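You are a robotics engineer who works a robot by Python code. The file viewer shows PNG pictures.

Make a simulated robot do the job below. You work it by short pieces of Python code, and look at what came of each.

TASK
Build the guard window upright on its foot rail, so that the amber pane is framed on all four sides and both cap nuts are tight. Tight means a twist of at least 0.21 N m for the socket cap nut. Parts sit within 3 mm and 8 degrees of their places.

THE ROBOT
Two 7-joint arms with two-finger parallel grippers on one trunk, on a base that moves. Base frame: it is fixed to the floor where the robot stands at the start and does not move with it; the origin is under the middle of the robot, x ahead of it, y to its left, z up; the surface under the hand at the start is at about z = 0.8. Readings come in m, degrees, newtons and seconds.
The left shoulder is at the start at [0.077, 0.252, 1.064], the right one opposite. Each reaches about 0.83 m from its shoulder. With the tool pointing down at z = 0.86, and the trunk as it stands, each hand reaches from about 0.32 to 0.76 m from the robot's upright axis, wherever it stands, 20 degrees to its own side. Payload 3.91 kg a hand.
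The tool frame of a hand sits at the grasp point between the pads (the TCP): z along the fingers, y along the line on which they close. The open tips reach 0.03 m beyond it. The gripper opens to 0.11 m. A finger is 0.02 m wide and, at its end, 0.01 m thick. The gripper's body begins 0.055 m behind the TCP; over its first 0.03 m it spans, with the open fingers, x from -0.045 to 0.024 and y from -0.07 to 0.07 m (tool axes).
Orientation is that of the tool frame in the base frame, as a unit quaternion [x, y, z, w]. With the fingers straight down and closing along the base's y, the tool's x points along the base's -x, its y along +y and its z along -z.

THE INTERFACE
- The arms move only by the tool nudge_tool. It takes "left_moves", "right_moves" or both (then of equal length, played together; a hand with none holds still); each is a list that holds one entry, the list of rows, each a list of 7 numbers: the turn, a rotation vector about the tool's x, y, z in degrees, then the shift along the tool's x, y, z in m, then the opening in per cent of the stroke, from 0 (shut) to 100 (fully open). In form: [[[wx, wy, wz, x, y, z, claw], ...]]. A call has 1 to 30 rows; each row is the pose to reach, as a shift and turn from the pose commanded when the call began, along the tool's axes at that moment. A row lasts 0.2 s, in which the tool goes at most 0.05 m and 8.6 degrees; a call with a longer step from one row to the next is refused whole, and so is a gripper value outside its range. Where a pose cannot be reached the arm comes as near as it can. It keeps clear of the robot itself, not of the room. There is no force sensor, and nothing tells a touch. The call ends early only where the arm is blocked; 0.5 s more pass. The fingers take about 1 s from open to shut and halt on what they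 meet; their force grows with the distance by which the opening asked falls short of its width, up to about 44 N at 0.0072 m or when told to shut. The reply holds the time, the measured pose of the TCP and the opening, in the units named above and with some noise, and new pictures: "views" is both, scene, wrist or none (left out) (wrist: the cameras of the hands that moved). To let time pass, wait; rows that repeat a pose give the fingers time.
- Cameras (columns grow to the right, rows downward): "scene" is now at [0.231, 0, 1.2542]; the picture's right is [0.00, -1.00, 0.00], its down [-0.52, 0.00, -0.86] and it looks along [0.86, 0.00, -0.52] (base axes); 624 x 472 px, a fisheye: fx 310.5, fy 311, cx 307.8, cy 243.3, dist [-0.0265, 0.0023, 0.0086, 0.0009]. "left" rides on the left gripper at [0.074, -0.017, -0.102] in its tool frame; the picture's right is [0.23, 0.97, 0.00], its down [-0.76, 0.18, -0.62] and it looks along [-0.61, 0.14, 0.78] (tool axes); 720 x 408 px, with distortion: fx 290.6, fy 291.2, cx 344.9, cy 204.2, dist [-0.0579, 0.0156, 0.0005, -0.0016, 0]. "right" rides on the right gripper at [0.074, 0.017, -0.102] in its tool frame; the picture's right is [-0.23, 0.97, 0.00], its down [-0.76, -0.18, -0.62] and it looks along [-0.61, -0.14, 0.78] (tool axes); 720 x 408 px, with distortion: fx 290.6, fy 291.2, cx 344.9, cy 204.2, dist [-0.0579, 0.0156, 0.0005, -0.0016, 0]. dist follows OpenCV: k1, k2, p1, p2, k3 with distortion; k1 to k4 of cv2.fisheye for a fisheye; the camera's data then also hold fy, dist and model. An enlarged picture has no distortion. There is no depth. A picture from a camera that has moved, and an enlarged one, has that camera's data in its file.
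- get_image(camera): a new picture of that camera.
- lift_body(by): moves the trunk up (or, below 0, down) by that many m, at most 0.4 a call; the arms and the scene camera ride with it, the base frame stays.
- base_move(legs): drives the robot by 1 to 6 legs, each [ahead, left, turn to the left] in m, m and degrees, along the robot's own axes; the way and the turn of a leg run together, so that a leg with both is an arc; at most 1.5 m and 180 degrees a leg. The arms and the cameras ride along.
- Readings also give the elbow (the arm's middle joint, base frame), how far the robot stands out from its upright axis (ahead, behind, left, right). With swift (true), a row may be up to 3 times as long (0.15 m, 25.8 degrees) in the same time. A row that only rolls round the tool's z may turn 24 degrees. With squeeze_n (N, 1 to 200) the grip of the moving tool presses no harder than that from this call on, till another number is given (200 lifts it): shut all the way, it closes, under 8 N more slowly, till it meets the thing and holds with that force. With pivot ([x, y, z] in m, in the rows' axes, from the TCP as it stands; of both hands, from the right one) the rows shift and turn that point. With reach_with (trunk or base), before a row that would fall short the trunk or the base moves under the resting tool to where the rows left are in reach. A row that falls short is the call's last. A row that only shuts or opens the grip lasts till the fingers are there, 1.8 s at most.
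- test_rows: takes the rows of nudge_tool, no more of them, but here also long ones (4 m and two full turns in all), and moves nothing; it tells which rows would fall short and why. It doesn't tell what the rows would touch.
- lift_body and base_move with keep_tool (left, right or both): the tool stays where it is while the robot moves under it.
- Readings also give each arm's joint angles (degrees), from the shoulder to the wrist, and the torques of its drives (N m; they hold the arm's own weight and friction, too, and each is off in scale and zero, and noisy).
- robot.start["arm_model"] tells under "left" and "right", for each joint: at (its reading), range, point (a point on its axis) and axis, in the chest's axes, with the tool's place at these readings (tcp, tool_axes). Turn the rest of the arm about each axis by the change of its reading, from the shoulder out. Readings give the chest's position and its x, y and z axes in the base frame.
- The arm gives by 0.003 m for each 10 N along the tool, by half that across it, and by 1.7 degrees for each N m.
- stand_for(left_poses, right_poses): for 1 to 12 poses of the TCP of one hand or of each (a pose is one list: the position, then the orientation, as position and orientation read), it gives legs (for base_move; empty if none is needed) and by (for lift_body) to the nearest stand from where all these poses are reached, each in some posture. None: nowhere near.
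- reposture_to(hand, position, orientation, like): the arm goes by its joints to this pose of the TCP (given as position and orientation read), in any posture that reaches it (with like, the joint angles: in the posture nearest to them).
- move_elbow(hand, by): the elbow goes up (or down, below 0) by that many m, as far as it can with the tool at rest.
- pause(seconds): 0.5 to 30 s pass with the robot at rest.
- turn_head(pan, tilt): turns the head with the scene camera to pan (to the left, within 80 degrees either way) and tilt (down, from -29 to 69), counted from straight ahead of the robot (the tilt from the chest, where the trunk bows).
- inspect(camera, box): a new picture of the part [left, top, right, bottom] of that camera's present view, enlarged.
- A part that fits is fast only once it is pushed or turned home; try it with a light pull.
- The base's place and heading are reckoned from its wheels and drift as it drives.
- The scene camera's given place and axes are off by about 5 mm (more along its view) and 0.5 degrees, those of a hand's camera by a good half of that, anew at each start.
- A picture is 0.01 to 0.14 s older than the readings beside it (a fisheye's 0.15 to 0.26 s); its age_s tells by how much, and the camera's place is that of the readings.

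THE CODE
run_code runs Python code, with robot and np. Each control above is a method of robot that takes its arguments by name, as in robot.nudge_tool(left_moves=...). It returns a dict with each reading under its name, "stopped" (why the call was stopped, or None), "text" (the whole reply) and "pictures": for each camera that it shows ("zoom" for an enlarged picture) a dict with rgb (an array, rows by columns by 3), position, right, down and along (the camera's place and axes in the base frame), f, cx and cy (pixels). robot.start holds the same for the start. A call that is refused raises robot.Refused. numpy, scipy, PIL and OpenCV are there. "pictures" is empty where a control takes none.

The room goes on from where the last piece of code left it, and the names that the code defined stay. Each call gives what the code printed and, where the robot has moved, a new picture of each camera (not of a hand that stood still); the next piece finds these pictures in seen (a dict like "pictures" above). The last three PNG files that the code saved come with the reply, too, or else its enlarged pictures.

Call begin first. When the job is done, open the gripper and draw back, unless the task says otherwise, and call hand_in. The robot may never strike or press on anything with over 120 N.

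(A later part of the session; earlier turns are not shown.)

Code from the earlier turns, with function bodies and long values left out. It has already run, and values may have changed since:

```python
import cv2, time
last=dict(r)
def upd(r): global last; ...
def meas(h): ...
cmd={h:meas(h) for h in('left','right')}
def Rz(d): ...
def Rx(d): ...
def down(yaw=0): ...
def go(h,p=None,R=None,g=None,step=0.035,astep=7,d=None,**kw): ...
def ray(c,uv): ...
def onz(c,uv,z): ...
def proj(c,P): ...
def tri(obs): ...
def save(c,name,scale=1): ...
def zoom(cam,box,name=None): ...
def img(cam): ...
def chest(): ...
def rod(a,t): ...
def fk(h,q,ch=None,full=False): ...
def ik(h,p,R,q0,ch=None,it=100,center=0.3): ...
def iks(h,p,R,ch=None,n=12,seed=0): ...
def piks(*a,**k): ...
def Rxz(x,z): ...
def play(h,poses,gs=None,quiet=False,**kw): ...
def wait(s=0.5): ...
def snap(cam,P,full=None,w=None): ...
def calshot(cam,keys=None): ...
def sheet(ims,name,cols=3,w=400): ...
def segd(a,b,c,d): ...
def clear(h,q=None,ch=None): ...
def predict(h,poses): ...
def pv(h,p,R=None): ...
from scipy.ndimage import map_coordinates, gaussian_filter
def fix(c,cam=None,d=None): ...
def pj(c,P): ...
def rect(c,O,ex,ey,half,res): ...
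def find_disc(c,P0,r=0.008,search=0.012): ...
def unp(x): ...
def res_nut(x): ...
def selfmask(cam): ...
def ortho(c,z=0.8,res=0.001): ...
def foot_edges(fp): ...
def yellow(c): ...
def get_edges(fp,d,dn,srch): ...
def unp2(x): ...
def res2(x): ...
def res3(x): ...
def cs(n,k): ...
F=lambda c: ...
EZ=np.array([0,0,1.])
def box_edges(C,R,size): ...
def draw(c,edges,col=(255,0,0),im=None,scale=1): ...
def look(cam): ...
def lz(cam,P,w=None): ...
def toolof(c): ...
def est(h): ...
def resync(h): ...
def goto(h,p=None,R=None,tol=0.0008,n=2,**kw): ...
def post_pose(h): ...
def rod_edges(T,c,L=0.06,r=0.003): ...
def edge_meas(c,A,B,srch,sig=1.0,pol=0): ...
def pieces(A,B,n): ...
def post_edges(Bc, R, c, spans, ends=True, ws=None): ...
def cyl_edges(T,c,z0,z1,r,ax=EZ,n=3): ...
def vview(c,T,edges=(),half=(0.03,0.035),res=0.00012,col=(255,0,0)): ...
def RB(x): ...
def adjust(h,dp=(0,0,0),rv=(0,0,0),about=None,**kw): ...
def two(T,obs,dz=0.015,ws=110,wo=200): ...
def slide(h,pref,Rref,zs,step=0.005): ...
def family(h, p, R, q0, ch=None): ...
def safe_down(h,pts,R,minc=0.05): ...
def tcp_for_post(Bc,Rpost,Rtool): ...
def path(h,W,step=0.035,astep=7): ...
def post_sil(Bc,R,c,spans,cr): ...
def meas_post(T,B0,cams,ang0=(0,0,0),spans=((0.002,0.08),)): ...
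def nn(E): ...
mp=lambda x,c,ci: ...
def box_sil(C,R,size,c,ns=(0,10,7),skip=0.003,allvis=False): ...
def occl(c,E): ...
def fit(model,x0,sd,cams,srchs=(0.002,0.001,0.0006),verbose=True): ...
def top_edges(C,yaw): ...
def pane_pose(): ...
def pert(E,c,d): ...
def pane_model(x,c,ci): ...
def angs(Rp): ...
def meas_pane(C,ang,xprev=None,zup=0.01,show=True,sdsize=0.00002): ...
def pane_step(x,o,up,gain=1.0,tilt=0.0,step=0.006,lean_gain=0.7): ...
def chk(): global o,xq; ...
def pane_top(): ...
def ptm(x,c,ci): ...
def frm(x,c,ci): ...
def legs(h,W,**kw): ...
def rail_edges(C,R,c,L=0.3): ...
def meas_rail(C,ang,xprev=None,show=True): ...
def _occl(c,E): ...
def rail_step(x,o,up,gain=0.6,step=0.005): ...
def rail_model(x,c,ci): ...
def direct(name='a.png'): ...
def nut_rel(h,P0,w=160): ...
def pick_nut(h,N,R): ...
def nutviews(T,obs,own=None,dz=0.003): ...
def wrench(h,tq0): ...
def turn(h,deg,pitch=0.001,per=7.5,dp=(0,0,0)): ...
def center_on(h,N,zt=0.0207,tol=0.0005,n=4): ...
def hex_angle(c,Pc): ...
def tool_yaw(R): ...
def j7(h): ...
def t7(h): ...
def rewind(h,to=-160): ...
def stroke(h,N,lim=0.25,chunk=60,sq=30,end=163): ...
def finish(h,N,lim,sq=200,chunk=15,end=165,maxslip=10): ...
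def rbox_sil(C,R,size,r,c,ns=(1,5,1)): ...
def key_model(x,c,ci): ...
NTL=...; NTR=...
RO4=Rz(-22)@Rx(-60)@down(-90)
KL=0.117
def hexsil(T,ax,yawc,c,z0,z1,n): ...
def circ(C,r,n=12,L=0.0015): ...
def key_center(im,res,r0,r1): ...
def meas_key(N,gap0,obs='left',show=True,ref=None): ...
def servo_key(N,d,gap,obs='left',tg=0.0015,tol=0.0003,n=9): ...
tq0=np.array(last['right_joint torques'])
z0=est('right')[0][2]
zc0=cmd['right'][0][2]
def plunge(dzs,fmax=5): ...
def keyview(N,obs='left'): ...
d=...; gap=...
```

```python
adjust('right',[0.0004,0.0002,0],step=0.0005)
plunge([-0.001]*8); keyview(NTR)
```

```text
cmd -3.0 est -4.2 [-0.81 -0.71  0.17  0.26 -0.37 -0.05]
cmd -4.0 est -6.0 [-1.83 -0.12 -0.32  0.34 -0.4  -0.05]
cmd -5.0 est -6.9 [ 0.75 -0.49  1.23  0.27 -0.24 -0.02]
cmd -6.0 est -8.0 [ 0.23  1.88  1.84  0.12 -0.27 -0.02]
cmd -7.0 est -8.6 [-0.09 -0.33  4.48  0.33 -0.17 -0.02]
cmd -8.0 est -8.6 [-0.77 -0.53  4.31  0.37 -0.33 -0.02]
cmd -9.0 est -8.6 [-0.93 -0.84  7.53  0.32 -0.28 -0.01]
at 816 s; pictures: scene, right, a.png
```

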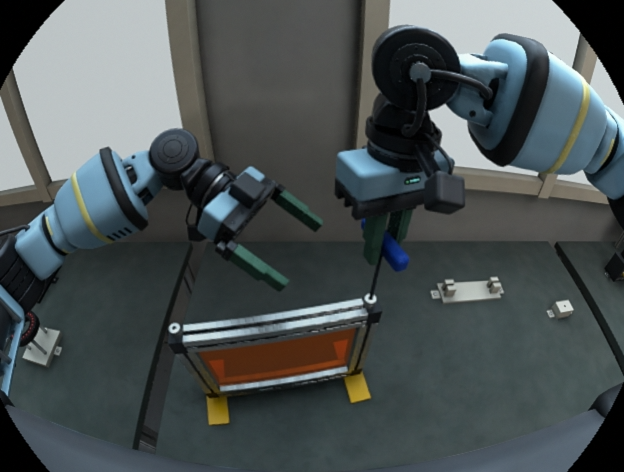

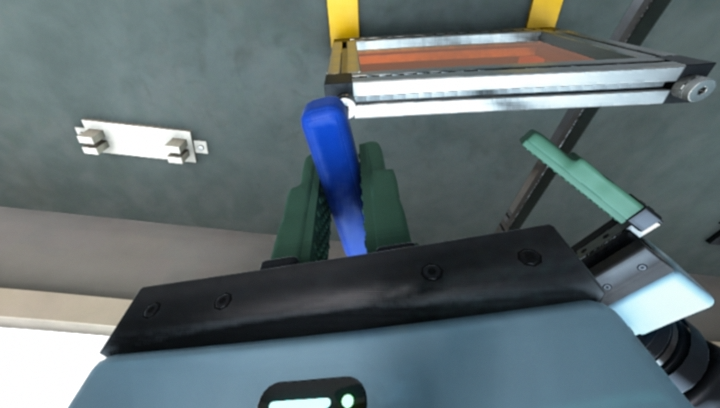

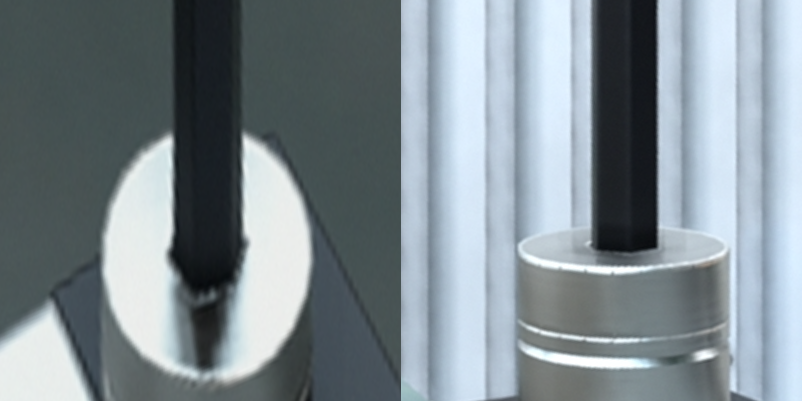

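```python
adjust('right',[0,0,0.0015],step=0.001)
def t7avg(n=4):
    t=[t7('right')]
    for i in range(n-1): wait(); t.append(t7('right'))
    return float(np.mean(t))
def other_nut(N):
    c=lz('scene',N,52); return find_disc(c,N,r=0.0084)[0]
def key_turn(Nother,target,maxdeg=150,st=10):
    tot=0
    while tot<maxdeg:
        p,R=cmd['right']; ax=p+R@np.array([-0.0008,-0.0002,0]); 
        r=play('right',[(ax+Rz(-st*i/4)@(p-ax),Rz(-st*i/4)@R) for i in range(1,5)],quiet=True); tot+=st
        t=t7avg(3)-TZ; w=wrench('right',tq0)
        print(tot,'yaw',round(tool_yaw(meas('right')[1]),1),'t7',round(t,3),'F',np.round(w[:3],1),'w',last['right_gripper_width'],'other',np.round((other_nut(Nother)-Nother)[:2]*1e3,1))
        if t>target or r.get('bad'): break
    return tot
TZ=t7avg(6); print(TZ,np.round(wrench('right',tq0),2))
key_turn(NTL,0.30,60); keyview(NTR)
```

```text
-0.1566666666666667 [-0.85 -1.36  4.14  0.13 -0.31 -0.05]
10 yaw 11.1 t7 0.02 F [-0.1 -1.8  0.6] w 0.0171 other [ 0.2 -0.6]
20 yaw 0.8 t7 0.057 F [-2.2 -1.2  4.5] w 0.0171 other [ 0.2 -0.6]
30 yaw -9.2 t7 0.007 F [-2.  -0.9  1. ] w 0.0171 other [ 0.2 -0.6]
40 yaw -19.1 t7 -0.02 F [-2. -0.  5.] w 0.0171 other [ 0.1 -0.6]
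50 yaw -29.1 t7 -0.017 F [-3.1 -3.6 -0.1] w 0.0171 other [ 0.2 -0.5]
60 yaw -38.9 t7 -0.01 F [-3.5 -1.5  0.2] w 0.0171 other [ 0.2 -0.5]
at 832 s; pictures: scene, right, a.png
```

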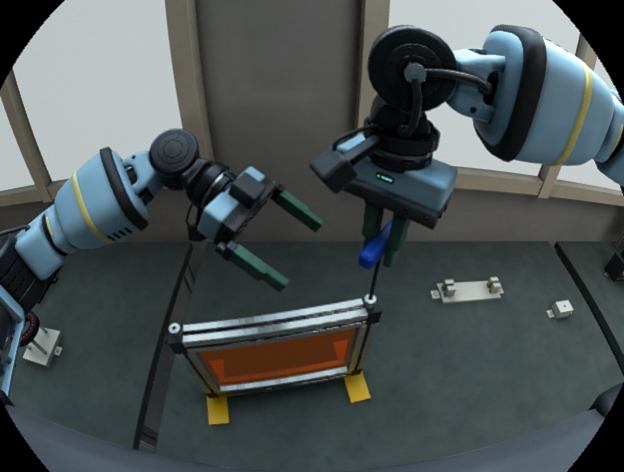

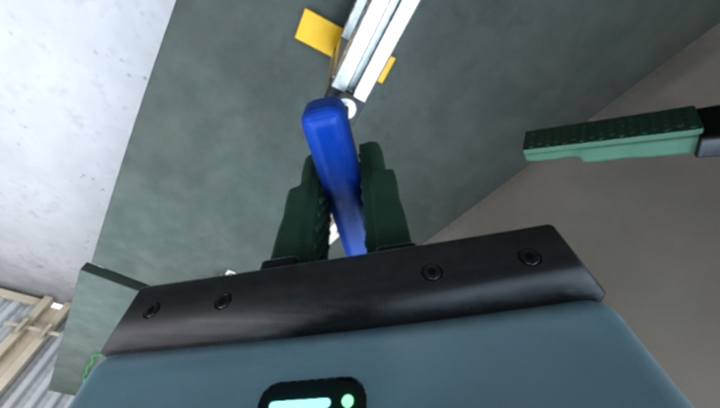

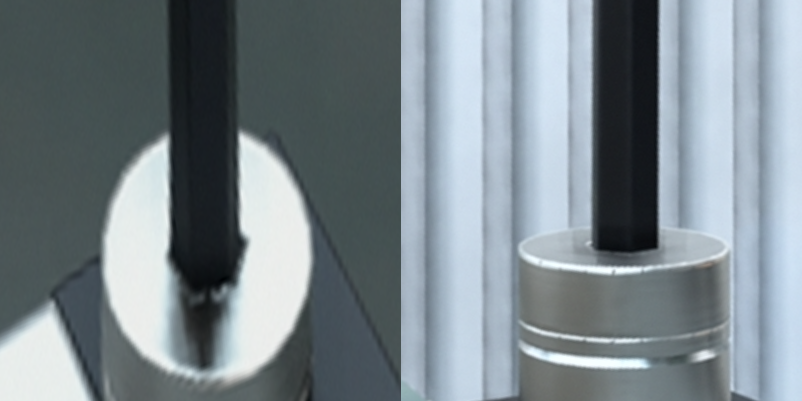

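```python
def kt(st,n=3):
    p,R=cmd['right']; ax=p+R@np.array([-0.0008,-0.0002,0])
    return play('right',[(ax+Rz(-st*i/n)@(p-ax),Rz(-st*i/n)@R) for i in range(1,n+1)],quiet=True)
def topview(N): 
    c=lz('scene',N,52); return rect(c,N,[0,-1,0],[-1,0,0],0.0095,0.00005)[0]
ims=[topview(NTR)]
for k in range(2):
    t0_=last['t']; kt(15); s=[(round(last['t']-t0_,1),round(t7('right')-TZ,2))]
    for i in range(3): wait(); s.append((round(last['t']-t0_,1),round(t7('right')-TZ,2)))
    print(s,last['right_joint angles']); ims.append(topview(NTR))
save(np.hstack(ims),'a.png')
```

```text
[(0.9, 0.06), (1.4, 0.05), (1.9, 0.04), (2.4, 0.04)] [137.3, 28.4, -95.9, 106.4, -65.8, 90.5, -48.8]
[(0.9, 0.05), (1.4, 0.03), (1.9, 0.04), (2.4, 0.02)] [137.5, 28.0, -97.9, 106.2, -65.3, 89.1, -34.6]
at 837 s; pictures: scene, right, a.png
```

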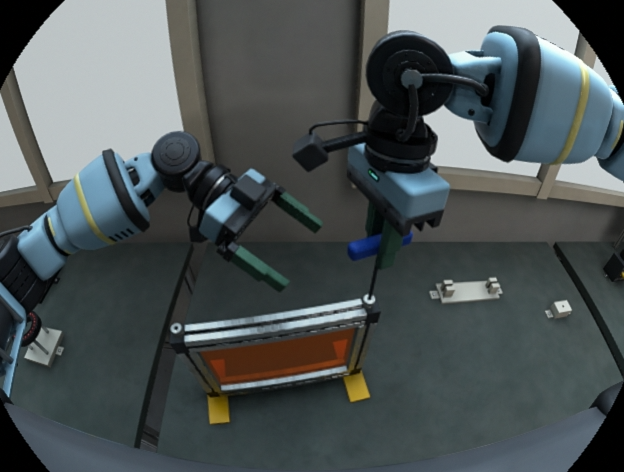

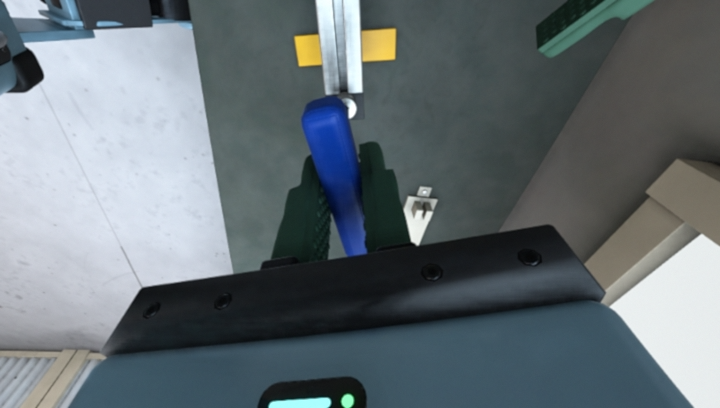

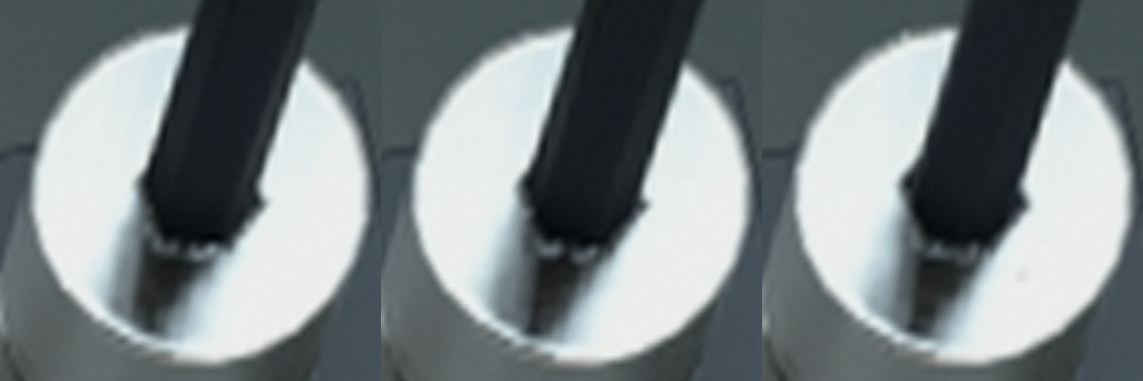

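```python
def handle_z():
    c=lz('left',NTR+[0,0,0.08],200); return vview(c,NTR+[0,0,0.06],half=(0.025,0.07),res=0.00025)
ia=handle_z()
print(np.round(wrench('right',tq0),2)); plunge([-0.001]*6,fmax=14)
ims=[topview(NTR)]
for k in range(4):
    kt(15); print(round(t7('right')-TZ,2),round((est('right')[0][2]-z0)*1e3,1),np.round(wrench('right',tq0),2),round(tool_yaw(meas('right')[1]),1)); ims.append(topview(NTR))
    if t7('right')-TZ>0.3: break
sheet(ims,'a.png',5,250); save(np.hstack([ia,handle_z()]),'b.png')
```

```text
[-4.19 -3.23  5.62  0.24 -0.91 -0.  ]
cmd -8.5 est -7.8 [-3.74 -1.81  8.74  0.05 -0.79  0.01]
cmd -9.5 est -7.6 [-3.61 -1.81 11.44  0.09 -0.77 -0.02]
cmd -10.5 est -8.1 [-4.99 -4.01 14.07  0.27 -1.08  0.  ]
0.02 -8.1 [-3.81 -3.42 10.77 -0.04 -0.5  -0.  ] -84.3
-0.01 -7.5 [-9.12 -4.85 14.55  0.27 -1.47 -0.02] -98.9
0.12 -8.4 [-8.37 -2.2  13.14  0.17 -1.52  0.11] -114.1
0.05 -8.0 [-9.43 -4.32 10.04  0.41 -1.65  0.05] -129.1
at 844 s; pictures: scene, right, a.png, b.png
```

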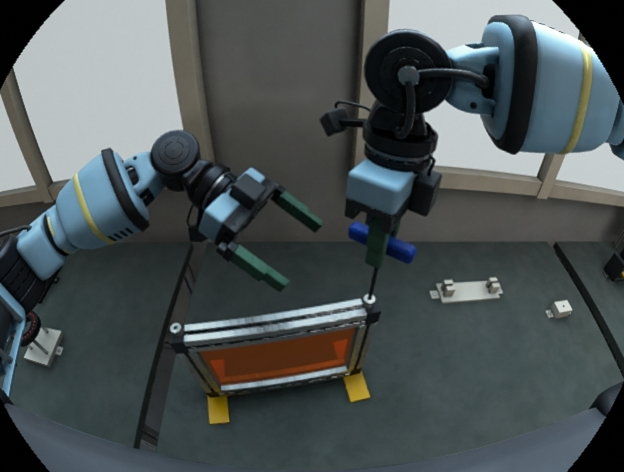

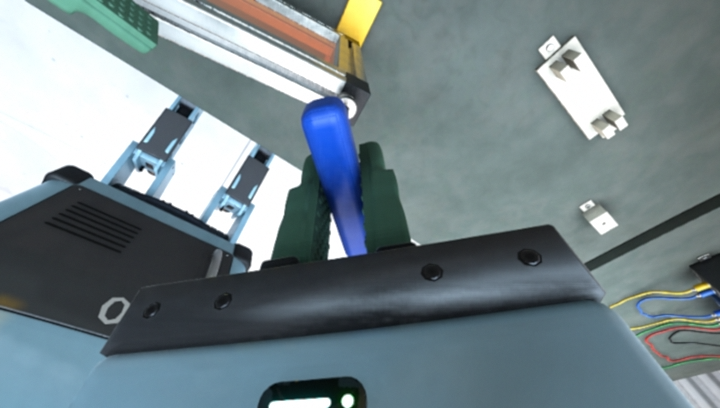

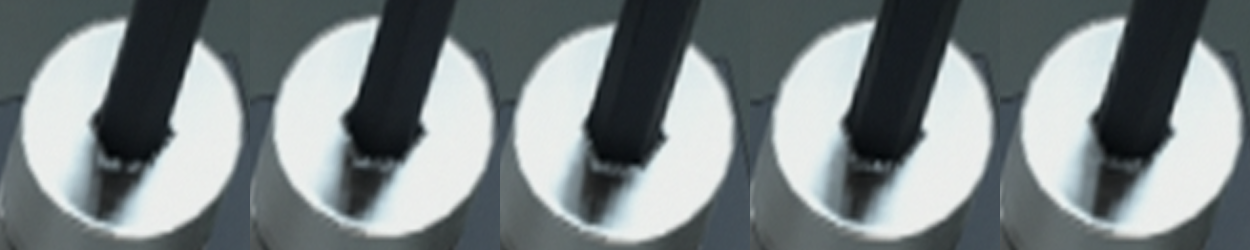

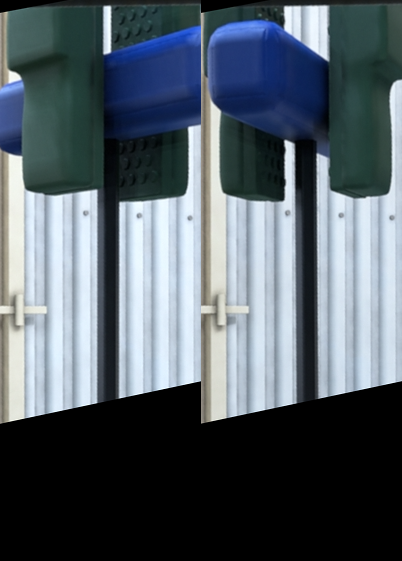

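```python
def key_lean(N,obs='left'):
    out=[];A=[];B=[];C=[]
    for cam,w in(('scene',90),(obs,200)):
        T=N+[0,0,0.03]; c=lz(cam,T,w); res=0.0001; im=vview(c,T,half=(0.012,0.03),res=res); dv=T-c['position']; e1=np.cross(dv,EZ); e1/=np.linalg.norm(e1)
        kc,sl,i0=key_center(im,res,60,460); A.append(e1[:2]); B.append(-sl)
    return np.degrees(np.linalg.solve(np.array(A),np.array(B)))
print('lean',key_lean(NTR)); d,gap=meas_key(NTR,0.0,show=False)
for k in range(13):
    kt(5,2); print(round(tool_yaw(meas('right')[1]),1),round(t7avg(2)-TZ,3),round((est('right')[0][2]-z0)*1e3,1),last['right_joint angles'][6])
    if t7('right')-TZ>0.3: break
keyview(NTR)
```

```text
lean [0.6606 0.5187]
key-nut mm [0.19 0.32] views [-0.36 -0.08] tip z -0.6
-134.0 0.022 -7.4 27.0
-139.1 -0.018 -7.5 31.7
-144.3 0.032 -8.2 36.4
-148.9 0.037 -7.8 41.0
-154.0 0.057 -7.4 45.7
-159.3 0.047 -8.3 50.5
-164.1 0.037 -8.1 54.6
-169.0 0.077 -8.0 59.3
-174.0 0.087 -7.9 63.7
-179.0 0.077 -8.0 68.5
176.2 0.057 -7.4 73.0
170.8 0.032 -7.0 77.8
165.9 0.022 -7.3 82.4
at 860 s; pictures: scene, right, a.png
```

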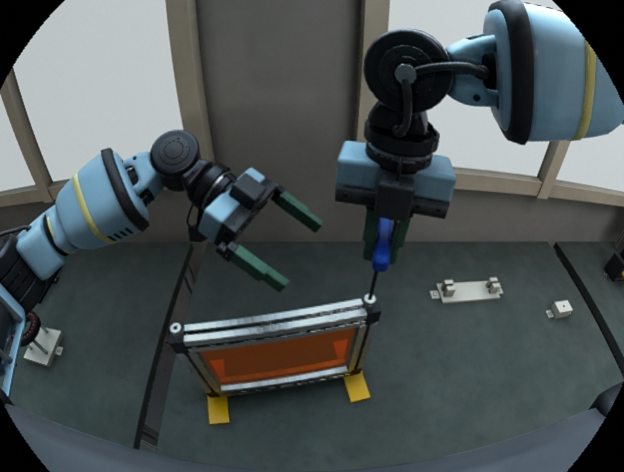

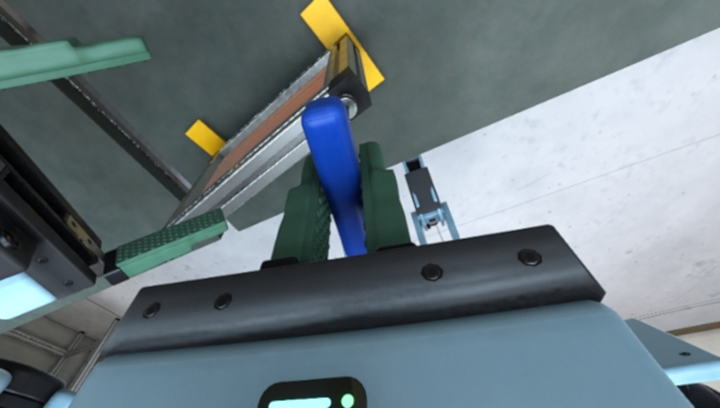

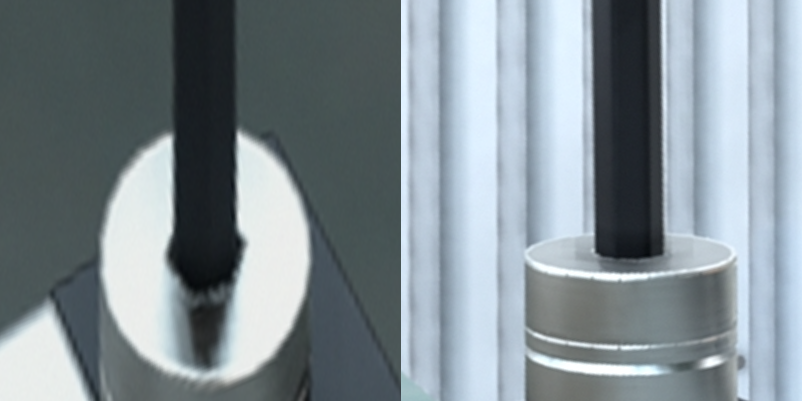

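```python
kt(25,5); 
adjust('right',[-0.0008,-0.0008,0],step=0.001); print('lean',key_lean(NTR),round(tool_yaw(meas('right')[1]),1))
plunge([-0.001]*9,fmax=30)
for k in range(6):
    kt(5,2); print(round(tool_yaw(meas('right')[1]),1),round(t7avg(2)-TZ,3),round((est('right')[0][2]-z0)*1e3,1),np.round(wrench('right',tq0)[:3],1),last['right_joint angles'][6])
    if t7('right')-TZ>0.35: break
keyview(NTR)
```

```text
lean [ 0.676  -0.2587] 140.6
cmd -11.5 est -8.6 [-11.79   1.56  17.77   0.15  -2.16  -0.01]
cmd -12.5 est -8.3 [-13.45  -0.18  20.75   0.24  -2.22   0.01]
cmd -13.5 est -8.4 [-11.68  -0.78  23.66   0.16  -2.08   0.03]
cmd -14.5 est -8.5 [-12.46  -0.69  26.     0.1   -2.24   0.02]
cmd -15.5 est -7.9 [-13.31  -1.39  28.58   0.18  -2.45  -0.02]
cmd -16.5 est -8.2 [-13.84   0.99  32.51  -0.06  -2.21  -0.06]
136.0 0.102 -8.5 [-14.5  -1.   31.9] 112.1
131.2 0.077 -7.7 [-13.   -0.6  27.6] 116.7
126.0 0.142 -8.3 [-12.2  -0.5  28.6] 122.5
121.0 0.142 -8.1 [-12.8  -1.   31.4] 127.1
116.1 0.077 -7.3 [-13.7  -1.2  30.9] 131.9
110.9 0.042 -8.0 [-13.7   1.5  32.2] 136.4
at 875 s; pictures: scene, right, a.png
```

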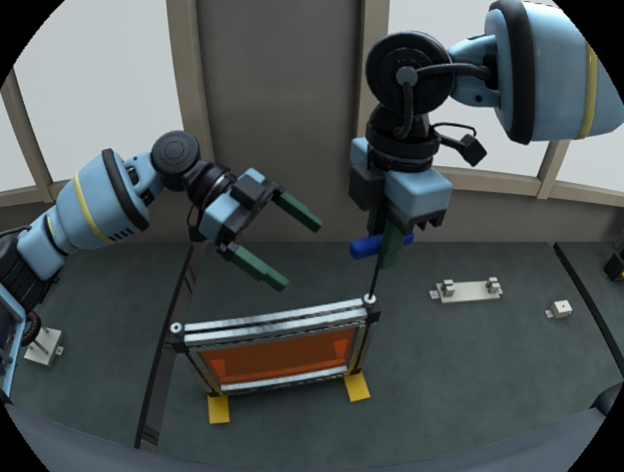

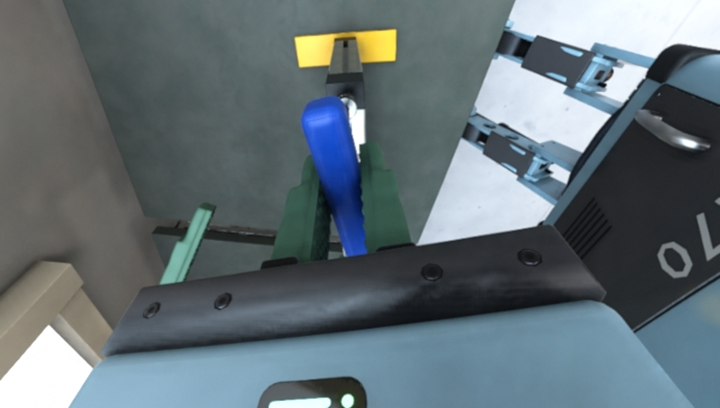

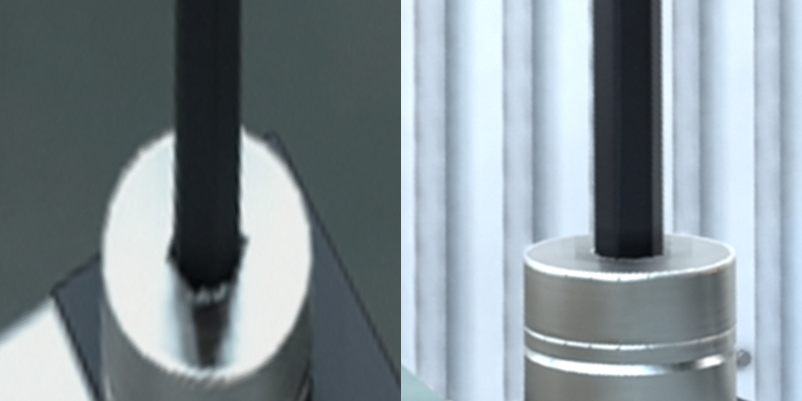

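```python
adjust('right',[0,0,0.009],step=0.002); print(round((est('right')[0][2]-z0)*1e3,1),np.round(wrench('right',tq0)[:3],1))
for i in range(4):
    adjust('right',[0,0,0.001],step=0.002); e=(est('right')[0][2]-z0)*1e3; print(round((cmd['right'][0][2]-zc0)*1e3,1),round(e,1),np.round(wrench('right',tq0)[:3],1))
    if e>-6.3: break
kt(-30,6); wait(); ims=[topview(NTR)]; print(round(tool_yaw(meas('right')[1]),1),t7('right')-TZ)
for k in range(6):
    kt(5,2); print(round(tool_yaw(meas('right')[1]),1),round(t7avg(2)-TZ,3),round((est('right')[0][2]-z0)*1e3,1))
    if k%2: ims.append(topview(NTR))
    if t7('right')-TZ>0.35: break
sheet(ims,'a.png',4,250)
```

```text
-7.9 [-12.2   1.9   5.6]
-6.5 -8.4 [-12.    1.8   2.7]
-5.5 -7.5 [-12.1   0.4  -0.6]
-4.5 -7.4 [-12.3   0.9  -4.4]
-3.5 -8.6 [-11.9   1.2  -9.3]
140.8 0.046666666666666703
135.8 -0.013 -3.3
130.7 0.047 -4.7
126.3 0.027 -4.4
121.2 0.037 -4.9
116.1 0.012 -4.0
111.2 0.002 -4.8
at 891 s; pictures: scene, right, a.png
```

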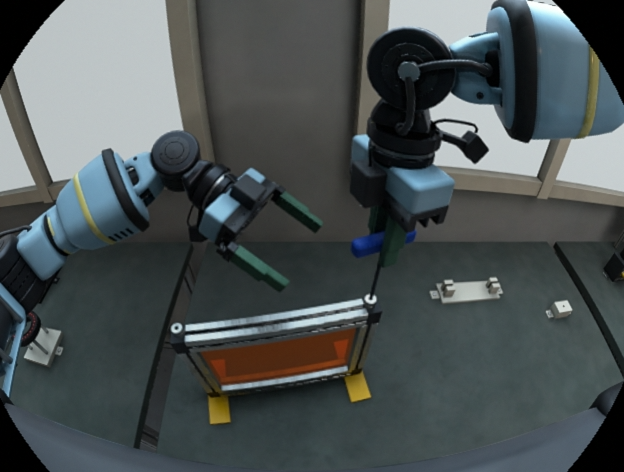

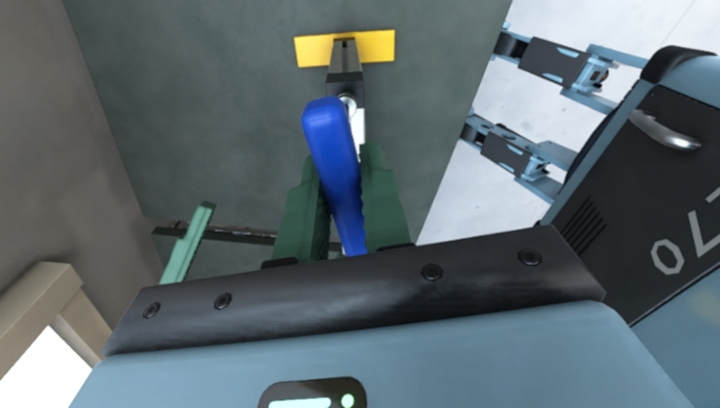

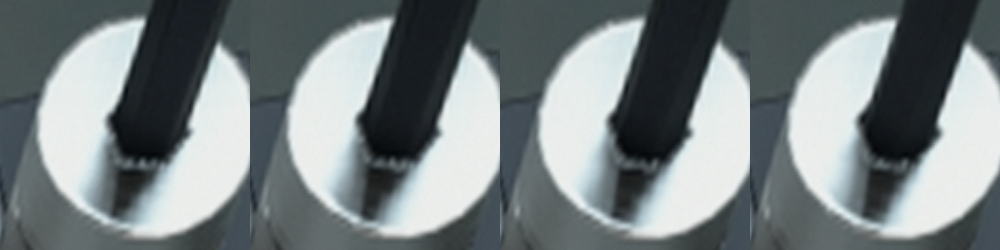

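```python
kt(-30,6); print(round(tool_yaw(meas('right')[1]),1))
for i in range(3):
    adjust('right',[0,0,0.002],step=0.001); print(round((cmd['right'][0][2]-zc0)*1e3,1),round((est('right')[0][2]-z0)*1e3,1),np.round(wrench('right',tq0)[:3],1))
resync('right'); go('right',d=[0,0,0.03],step=0.01,quiet=True); turn('right',-140,pitch=0,per=15); wait(); resync('right')
ims=[]
for k,P in(('R',NTR),('L',NTL)):
    c=lz('scene',P,52); Pc,rad,q,vis=find_disc(c,P,r=0.0084); print(k,Pc,rad,q,hex_angle(c,Pc)); ims.append(rect(c,Pc,[0,-1,0],[-1,0,0],0.01,0.00005)[0])
    if k=='R': NTR=Pc
    else: NTL=Pc
save(np.hstack(ims),'a.png')
save(vview(lz('left',NTR-[0,0,0.01],120),NTR-[0,0,0.012],half=(0.025,0.02),res=0.0001),'b.png')
```

```text
141.1
-1.5 -1.8 [-9.1 -1.5  0.6]
0.5 0.3 [-8.9 -1.4  0.6]
2.5 1.0 [-9.7 -1.1  0.2]
R [0.4203 0.0609 1.0402] 0.008345769098747865 0.9305555555555556 (np.float64(51.91834035772938), np.float64(0.6019375413885426))
L [0.3655 0.3253 1.0402] 0.008212854909476975 0.9166666666666666 (np.float64(55.47820941579652), np.float64(0.3387725480729111))
at 900 s; pictures: scene, right, a.png, b.png
```

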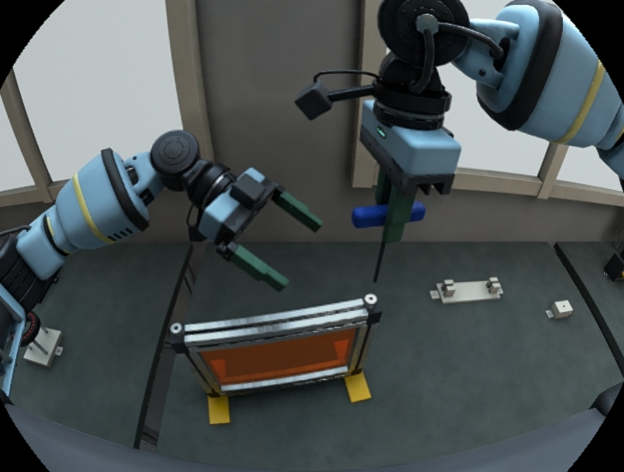

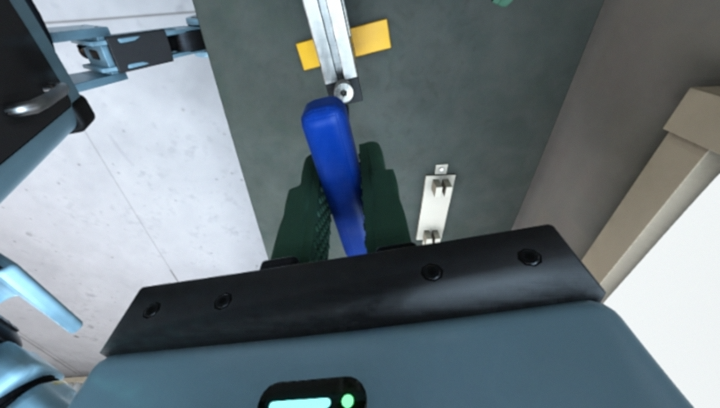

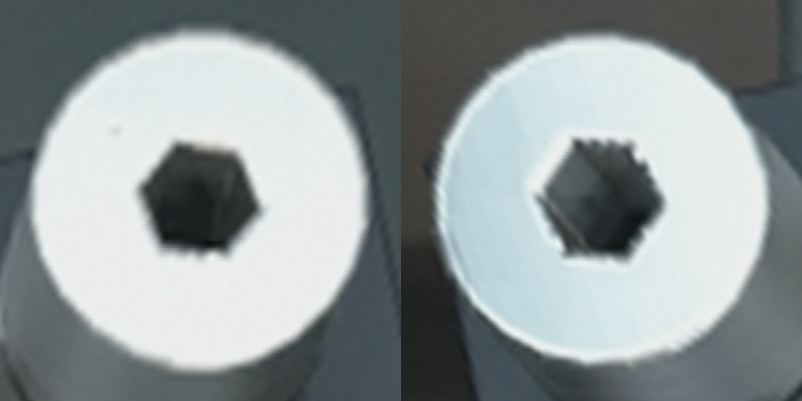

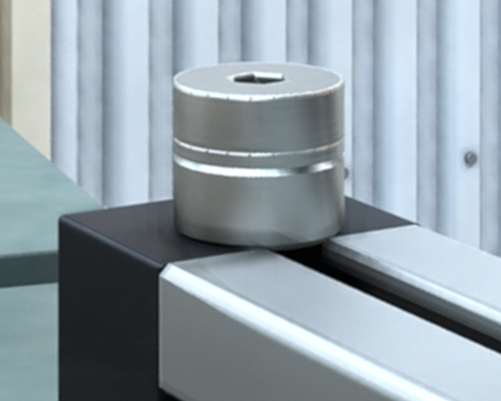

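```python
resync('left')
RO5=Rz(12)@Rx(-60)@down(-90); pO5=NTL+Rz(12)@np.array([0,0.135,0]); pO5[2]=1.10
W=[(np.array([0.49,0.32,1.13]),RO4),(np.array([0.44,0.47,1.13]),Rz(0)@Rx(-60)@down(-90)),(pO5,RO5)]
print(predict('left',path('left',W))); ok=legs('left',W)
yawL=56-30.6
W=[(NTR+[0,0.02,KL+0.04],down(10)),(NTL+[0,0,KL+0.04],down(yawL))]
print(predict('right',path('right',W)))
if ok and legs('right',W):
    goto('right',NTL+[0,0,KL+0.012],down(yawL),n=0,step=0.01); print(last['right_elbow'])
    upd(robot.turn_head(pan=30,tilt=42))
    d,gap=meas_key(NTL,0.012)
```

```text
(((np.float64(0.114), 'hand', 'top'), np.float64(0.0), 29), array([ 84., 100., -67., 129., 147., -53., -71.]), np.float64(0.0), 15)
left [0.3336 0.4566 1.1001] [87.8, 100.6, -70.1, 129.3, 146.2, -52.8, -70.1] [0.0175, 0.7423, 1.2178] (np.float64(0.182), 'hand', 'rodL')
(((np.float64(0.188), 'hand', 'rodR'), np.float64(0.0), 16), array([ 136.,  -16.,  -84.,   69.,  -67.,   98., -118.]), np.float64(0.0), 7)
right hand would fall short: row 1 (row 1: the arm would meet the robot's body; short by 0.025 m and 2.0 degrees; no clear posture reaches the last pose from here; it does with the base 0.071 m ahead and 0.071 to the left; it does with the tool turned by [14.0, 6.0, 0.0] degrees about the base axes; with reach_with the robot looks for a place from which the rows are in reach)
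at 908 s; pictures: scene, right, left
```

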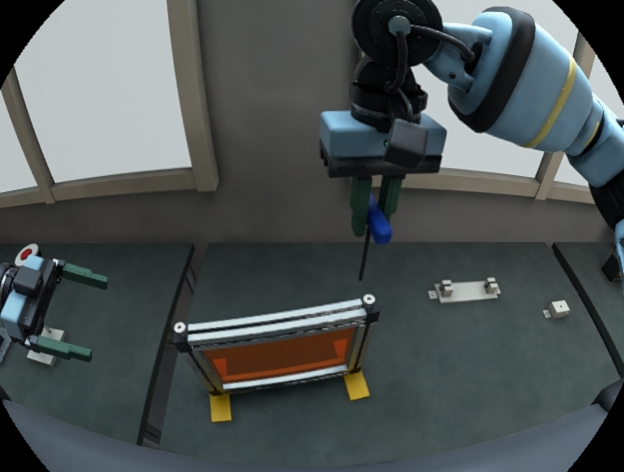

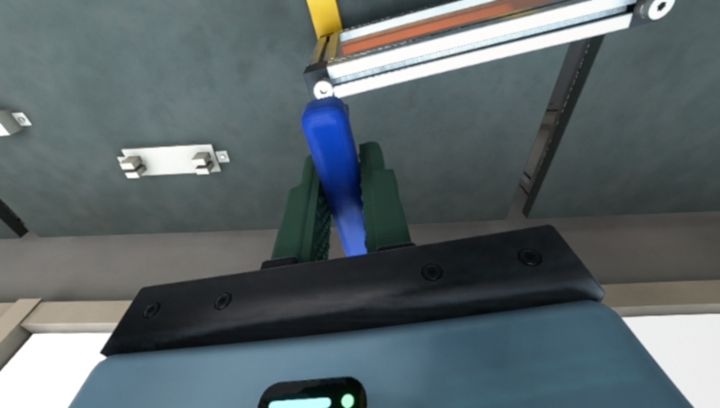

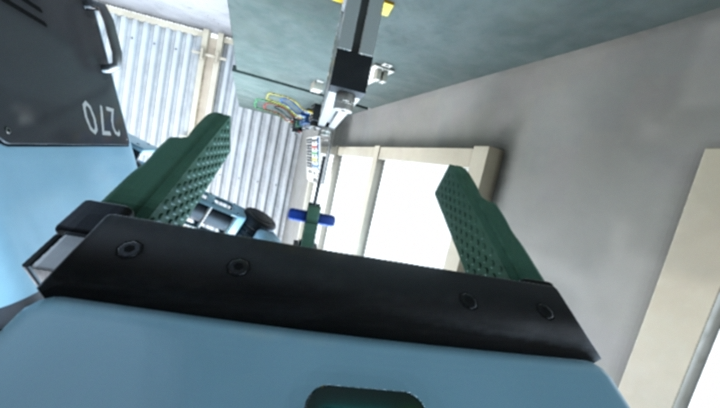

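```python
go('right',d=[0,0,0.02],quiet=True)
r=upd(robot.base_move(legs=[[-0.02,0.15,0]])); print(r['stopped'],last['robot x, y, heading']); wait(); resync('right'); resync('left'); print(cmd['right'][0],cmd['left'][0])
upd(robot.turn_head(pan=0,tilt=45))
c=lz('scene',NTL,52); NTL,rad,q,vis=find_disc(c,NTL,r=0.0084); hx=hex_angle(c,NTL); print(NTL,rad,q,hx)
pO5=NTL+Rz(12)@np.array([0,0.135,0]); pO5[2]=1.10
ok=legs('left',[(pO5,RO5)])
yawL=hx[0]-30.6
if ok and legs('right',[(NTL+[0,0,KL+0.04],down(yawL))]):
    goto('right',NTL+[0,0,KL+0.012],down(yawL),n=0,step=0.01); print(last['right_elbow'])
    d,gap=meas_key(NTL,0.012)
```

```text
stopped in leg 1: the robot was blocked (the scanner: something stands in the base's way); the commanded pose is now the measured one [-0.0142, 0.2676, 0.1]
[0.4066 0.1917 1.2173] [0.3184 0.5686 1.1012]
[0.3653 0.3261 1.0402] 0.00827930684559968 0.9444444444444444 (np.float64(56.0317973519863), np.float64(0.6651120910247823))
left [0.3374 0.4572 1.1001] [89.2, 83.3, -66.7, 137.5, 123.3, -40.5, -39.4] [0.096, 0.8476, 1.1771] (np.float64(0.181), 'hand', 'rodL')
right [0.3649 0.3252 1.1992] [136.1, 3.7, -82.8, 90.0, -64.7, 98.4, -115.5] [0.3354, 0.0245, 1.3343] (np.float64(0.194), 'hand', 'rodL')
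right at [0.3663 0.3271 1.1672] err [ 1.  1. -2.] [ 0.16 -0.37 -0.14] w 0.0171 q [132.5, 4.2, -85.3, 93.1, -68.0, 94.6, -114.4] clear 0.161
[0.3429, 0.0209, 1.3189]
key-nut mm [-5.93 -0.87] views [-0.87  5.94] tip z 11.5
at 921 s; pictures: scene, right, a.png
```

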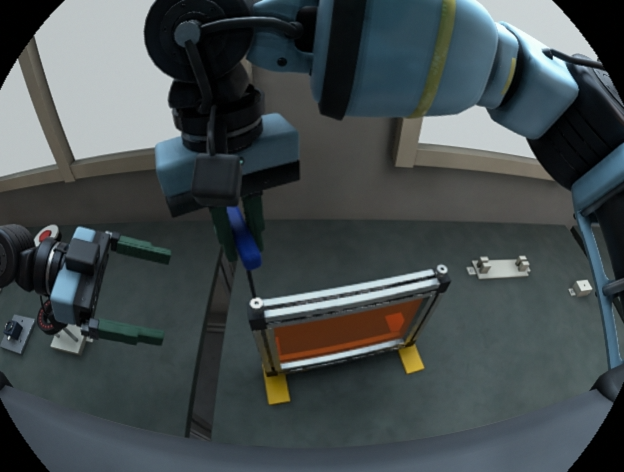

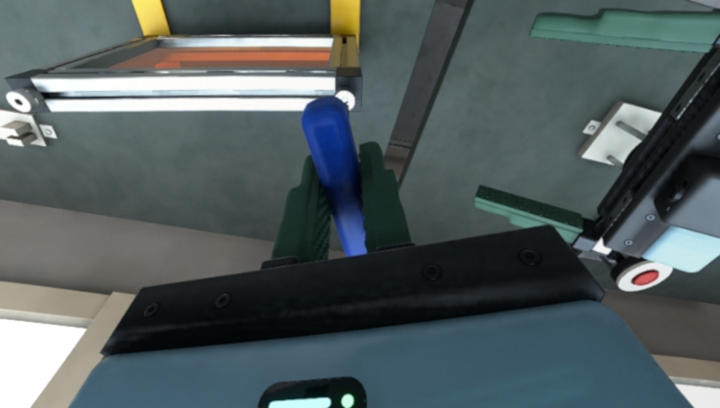

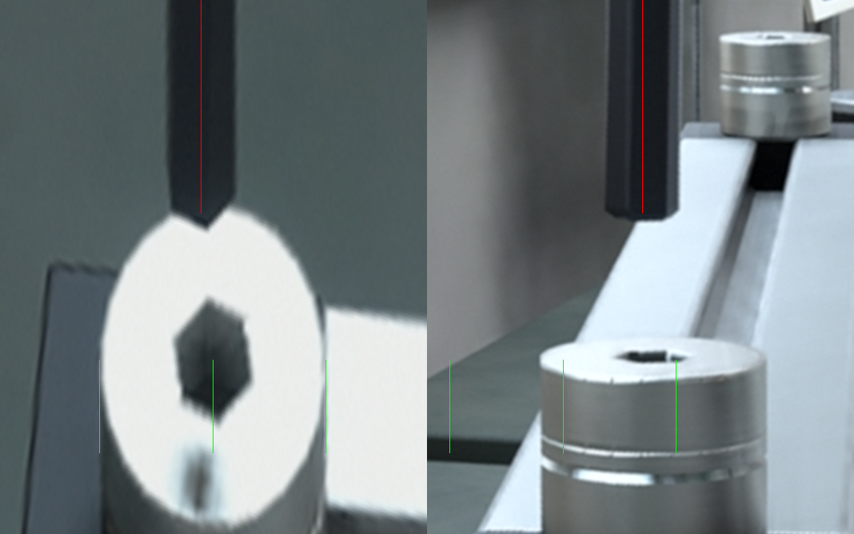

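```python
def meas_key(N,gap0,obs='left',show=True,ref=None):
    res=0.00006; half=(0.016,0.02); T=N+[0,0,0.008]; cams=[lz('scene',T+[0,0,0.008],52),lz(obs,T,120)]; A=[];b=[];ims=[]; row=lambda z:int((half[1]-(z-0.008))/res)
    for i,c in enumerate(cams):
        im=vview(c,T,half=half,res=res); dv=T-c['position']; e1=np.cross(dv,EZ); e1/=np.linalg.norm(e1)
        lo=max(gap0+0.005,0.013 if i==0 else 0.005); kc,sl,i0=key_center(im,res,row(min(lo+0.012,0.0275)),row(lo))
        if i==0:
            Pc,rad,q,_=find_disc(c,N,r=0.0084,search=0.005); nc=(half[0]+(Pc-T)@e1)/res
        else:
            g=im.astype(float).mean(2); e=np.abs(np.gradient(gaussian_filter(g[row(-0.001):row(-0.0105)].mean(0),2))); n=int(round(0.0085/res)); c0=int(half[0]/res)
            cs_=np.arange(c0-60,c0+60); sc=[max(np.sqrt(e[k-m]*e[k+m]) for m in(n-2,n-1,n,n+1,n+2)) for k in cs_]; nc=float(cs_[np.argmax(sc)])
            col=g[:,int(kc)-15:int(kc)+15].mean(1); tipr=np.argmax(col>90); gap=half[1]+0.008-tipr*res
        A.append(e1[:2]); b.append((kc-nc)*res); im=im.copy()
        cv2.line(im,(int(round(kc)),0),(int(round(kc)),row(0.012)),(255,0,0),1)
        for s_ in(-1,0,1): x_=int(round(nc+s_*0.0085/res)); cv2.line(im,(x_,row(0.001)),(x_,row(-0.006)),(0,255,0),1)
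        ims.append(im)
    d=np.linalg.solve(np.array(A),np.array(b)); print('key-nut mm',np.round(d*1e3,2),'views',np.round(np.array(b)*1e3,2),'tip z',round(gap*1e3,1))
    if show: save(np.hstack(ims),'a.png',0.7)
    return d,gap
d,gap=meas_key(NTL,0.0115)
if np.linalg.norm(d)<0.003: d,gap=servo_key(NTL,d,gap,tg=0.003,tol=0.0005,n=5)
```

```text
key-nut mm [0.59 1.08] views [-0.86 -0.86] tip z 11.4
key-nut mm [ 0.32 -0.4 ] views [ 0.47 -0.2 ] tip z 0.2
key-nut mm [0.57 0.57] views [-0.38 -0.7 ] tip z 3.2
key-nut mm [-0.46  0.59] views [-0.7   0.28] tip z 2.9
key-nut mm [-0.44  0.56] views [-0.66  0.28] tip z 2.9
key-nut mm [ 0.65 -0.42] views [ 0.59 -0.51] tip z 2.9
at 928 s; pictures: scene, right, a.png
```

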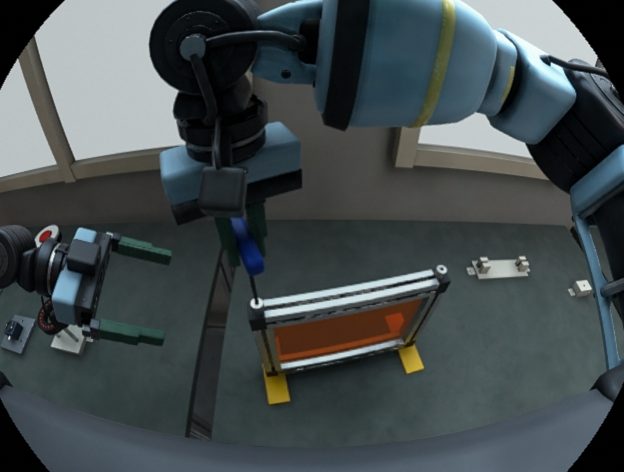

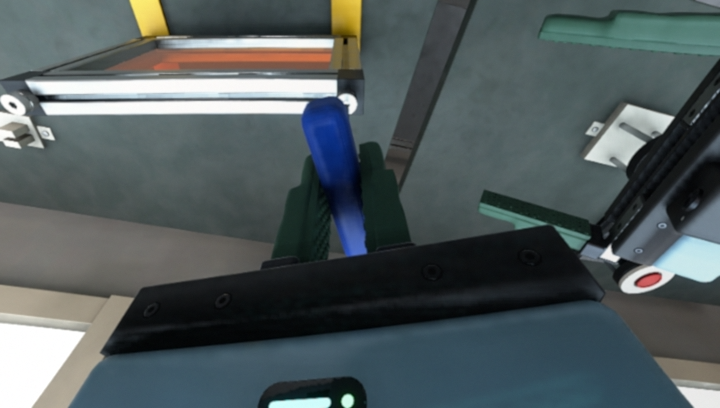

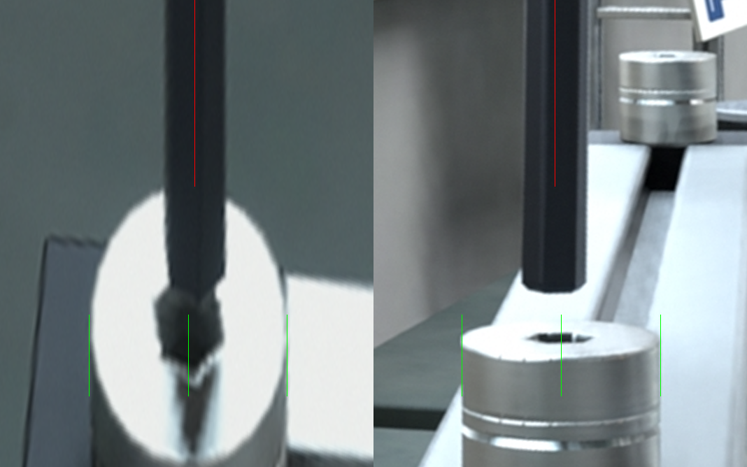

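```python
tq0=np.mean([(wait(),last['right_joint torques'])[1] for i in range(3)],0); z0=est('right')[0][2]; zc0=cmd['right'][0][2]; TZ=tq0[6]; print(tq0)
plunge([-0.002]+[-0.001]*9,fmax=3); keyview(NTL)
```

```text
[22.9     3.2933 11.17   -3.77    0.01   -0.0933 -0.1667]
cmd -2.0 est -1.5 [-0.11 -0.01  0.09  0.03 -0.04 -0.01]
cmd -3.0 est -2.8 [-0.26  0.4   0.06 -0.07 -0.05  0.03]
cmd -4.0 est -2.5 [-0.53 -1.34 -0.13  0.26 -0.05  0.05]
cmd -5.0 est -3.7 [ 0.25 -0.47  0.65  0.16  0.01  0.07]
cmd -6.0 est -3.9 [ 0.35  1.3   0.54 -0.27  0.17  0.05]
cmd -7.0 est -5.4 [-1.15 -0.55 -0.11  0.21 -0.12 -0.  ]
cmd -8.0 est -7.9 [-0.04 -0.67  0.18  0.16  0.03 -0.  ]
cmd -9.0 est -8.7 [-1.74 -0.86 -0.49  0.2   0.11  0.05]
cmd -10.0 est -8.7 [-1.44 -0.42 -0.4   0.11  0.16  0.06]
cmd -11.0 est -9.5 [ 0.16 -0.32  3.33  0.06  0.15  0.04]
at 941 s; pictures: scene, right, a.png
```

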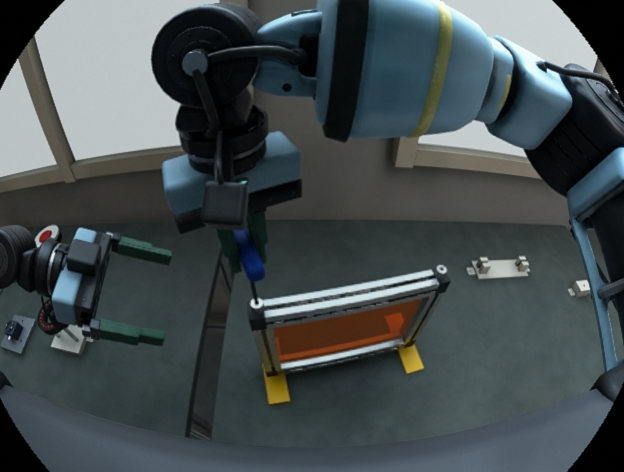

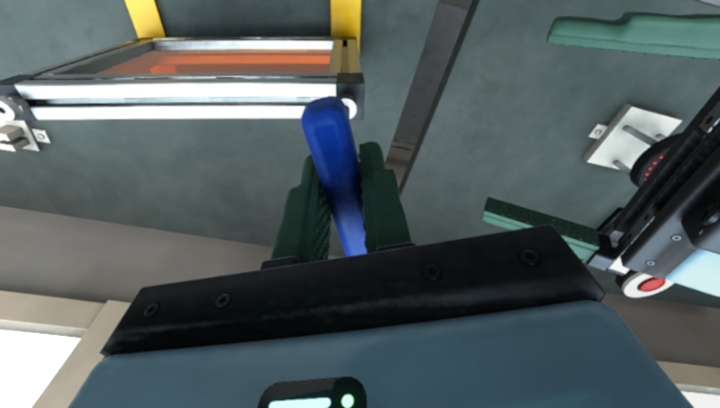

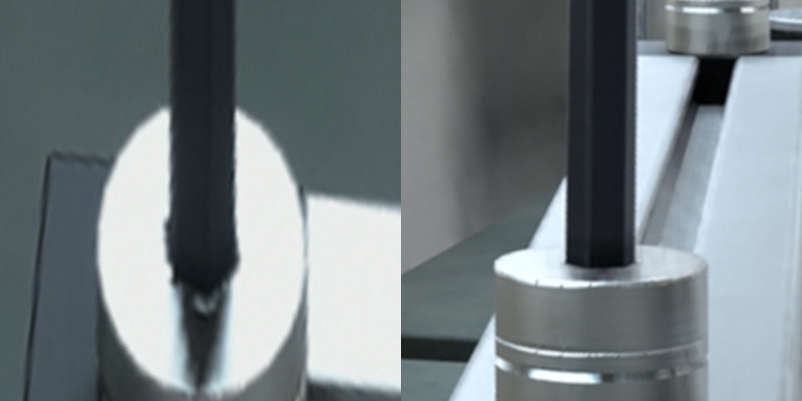

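```python
ims=[topview(NTL)]
for k in range(12):
    kt(5,2); t=t7avg(2)-TZ; print(5*(k+1),round(tool_yaw(meas('right')[1]),1),round(t,3),round((est('right')[0][2]-z0)*1e3,1),np.round(wrench('right',tq0)[:3],1))
    if k%3==2: ims.append(topview(NTL))
    if t>0.36: break
sheet(ims,'a.png',5,250)
```

```text
5 20.6 0.037 -8.3 [ 0.1 -1.5  4.1]
10 15.4 0.027 -9.5 [-1.4  0.2  0.8]
15 10.8 0.062 -9.0 [-1.9  0.2  0.8]
20 5.8 0.072 -8.9 [-4.3 -0.   4.3]
25 0.8 0.042 -9.6 [-4.4 -0.5  0.9]
30 -4.2 0.037 -9.5 [-2.9  0.3  4.4]
35 -9.4 0.012 -7.5 [-3.   0.5  4.9]
40 -14.4 0.007 -9.5 [-4.5 -0.9  4.1]
45 -19.3 0.007 -8.7 [-2.7  0.6  4.6]
50 -24.6 0.007 -8.8 [-2.1 -0.3  5. ]
55 -29.4 0.052 -8.8 [-2.6 -0.   4.5]
60 -34.2 0.032 -9.9 [-3.2  0.3  5.5]
at 956 s; pictures: scene, right, a.png
```

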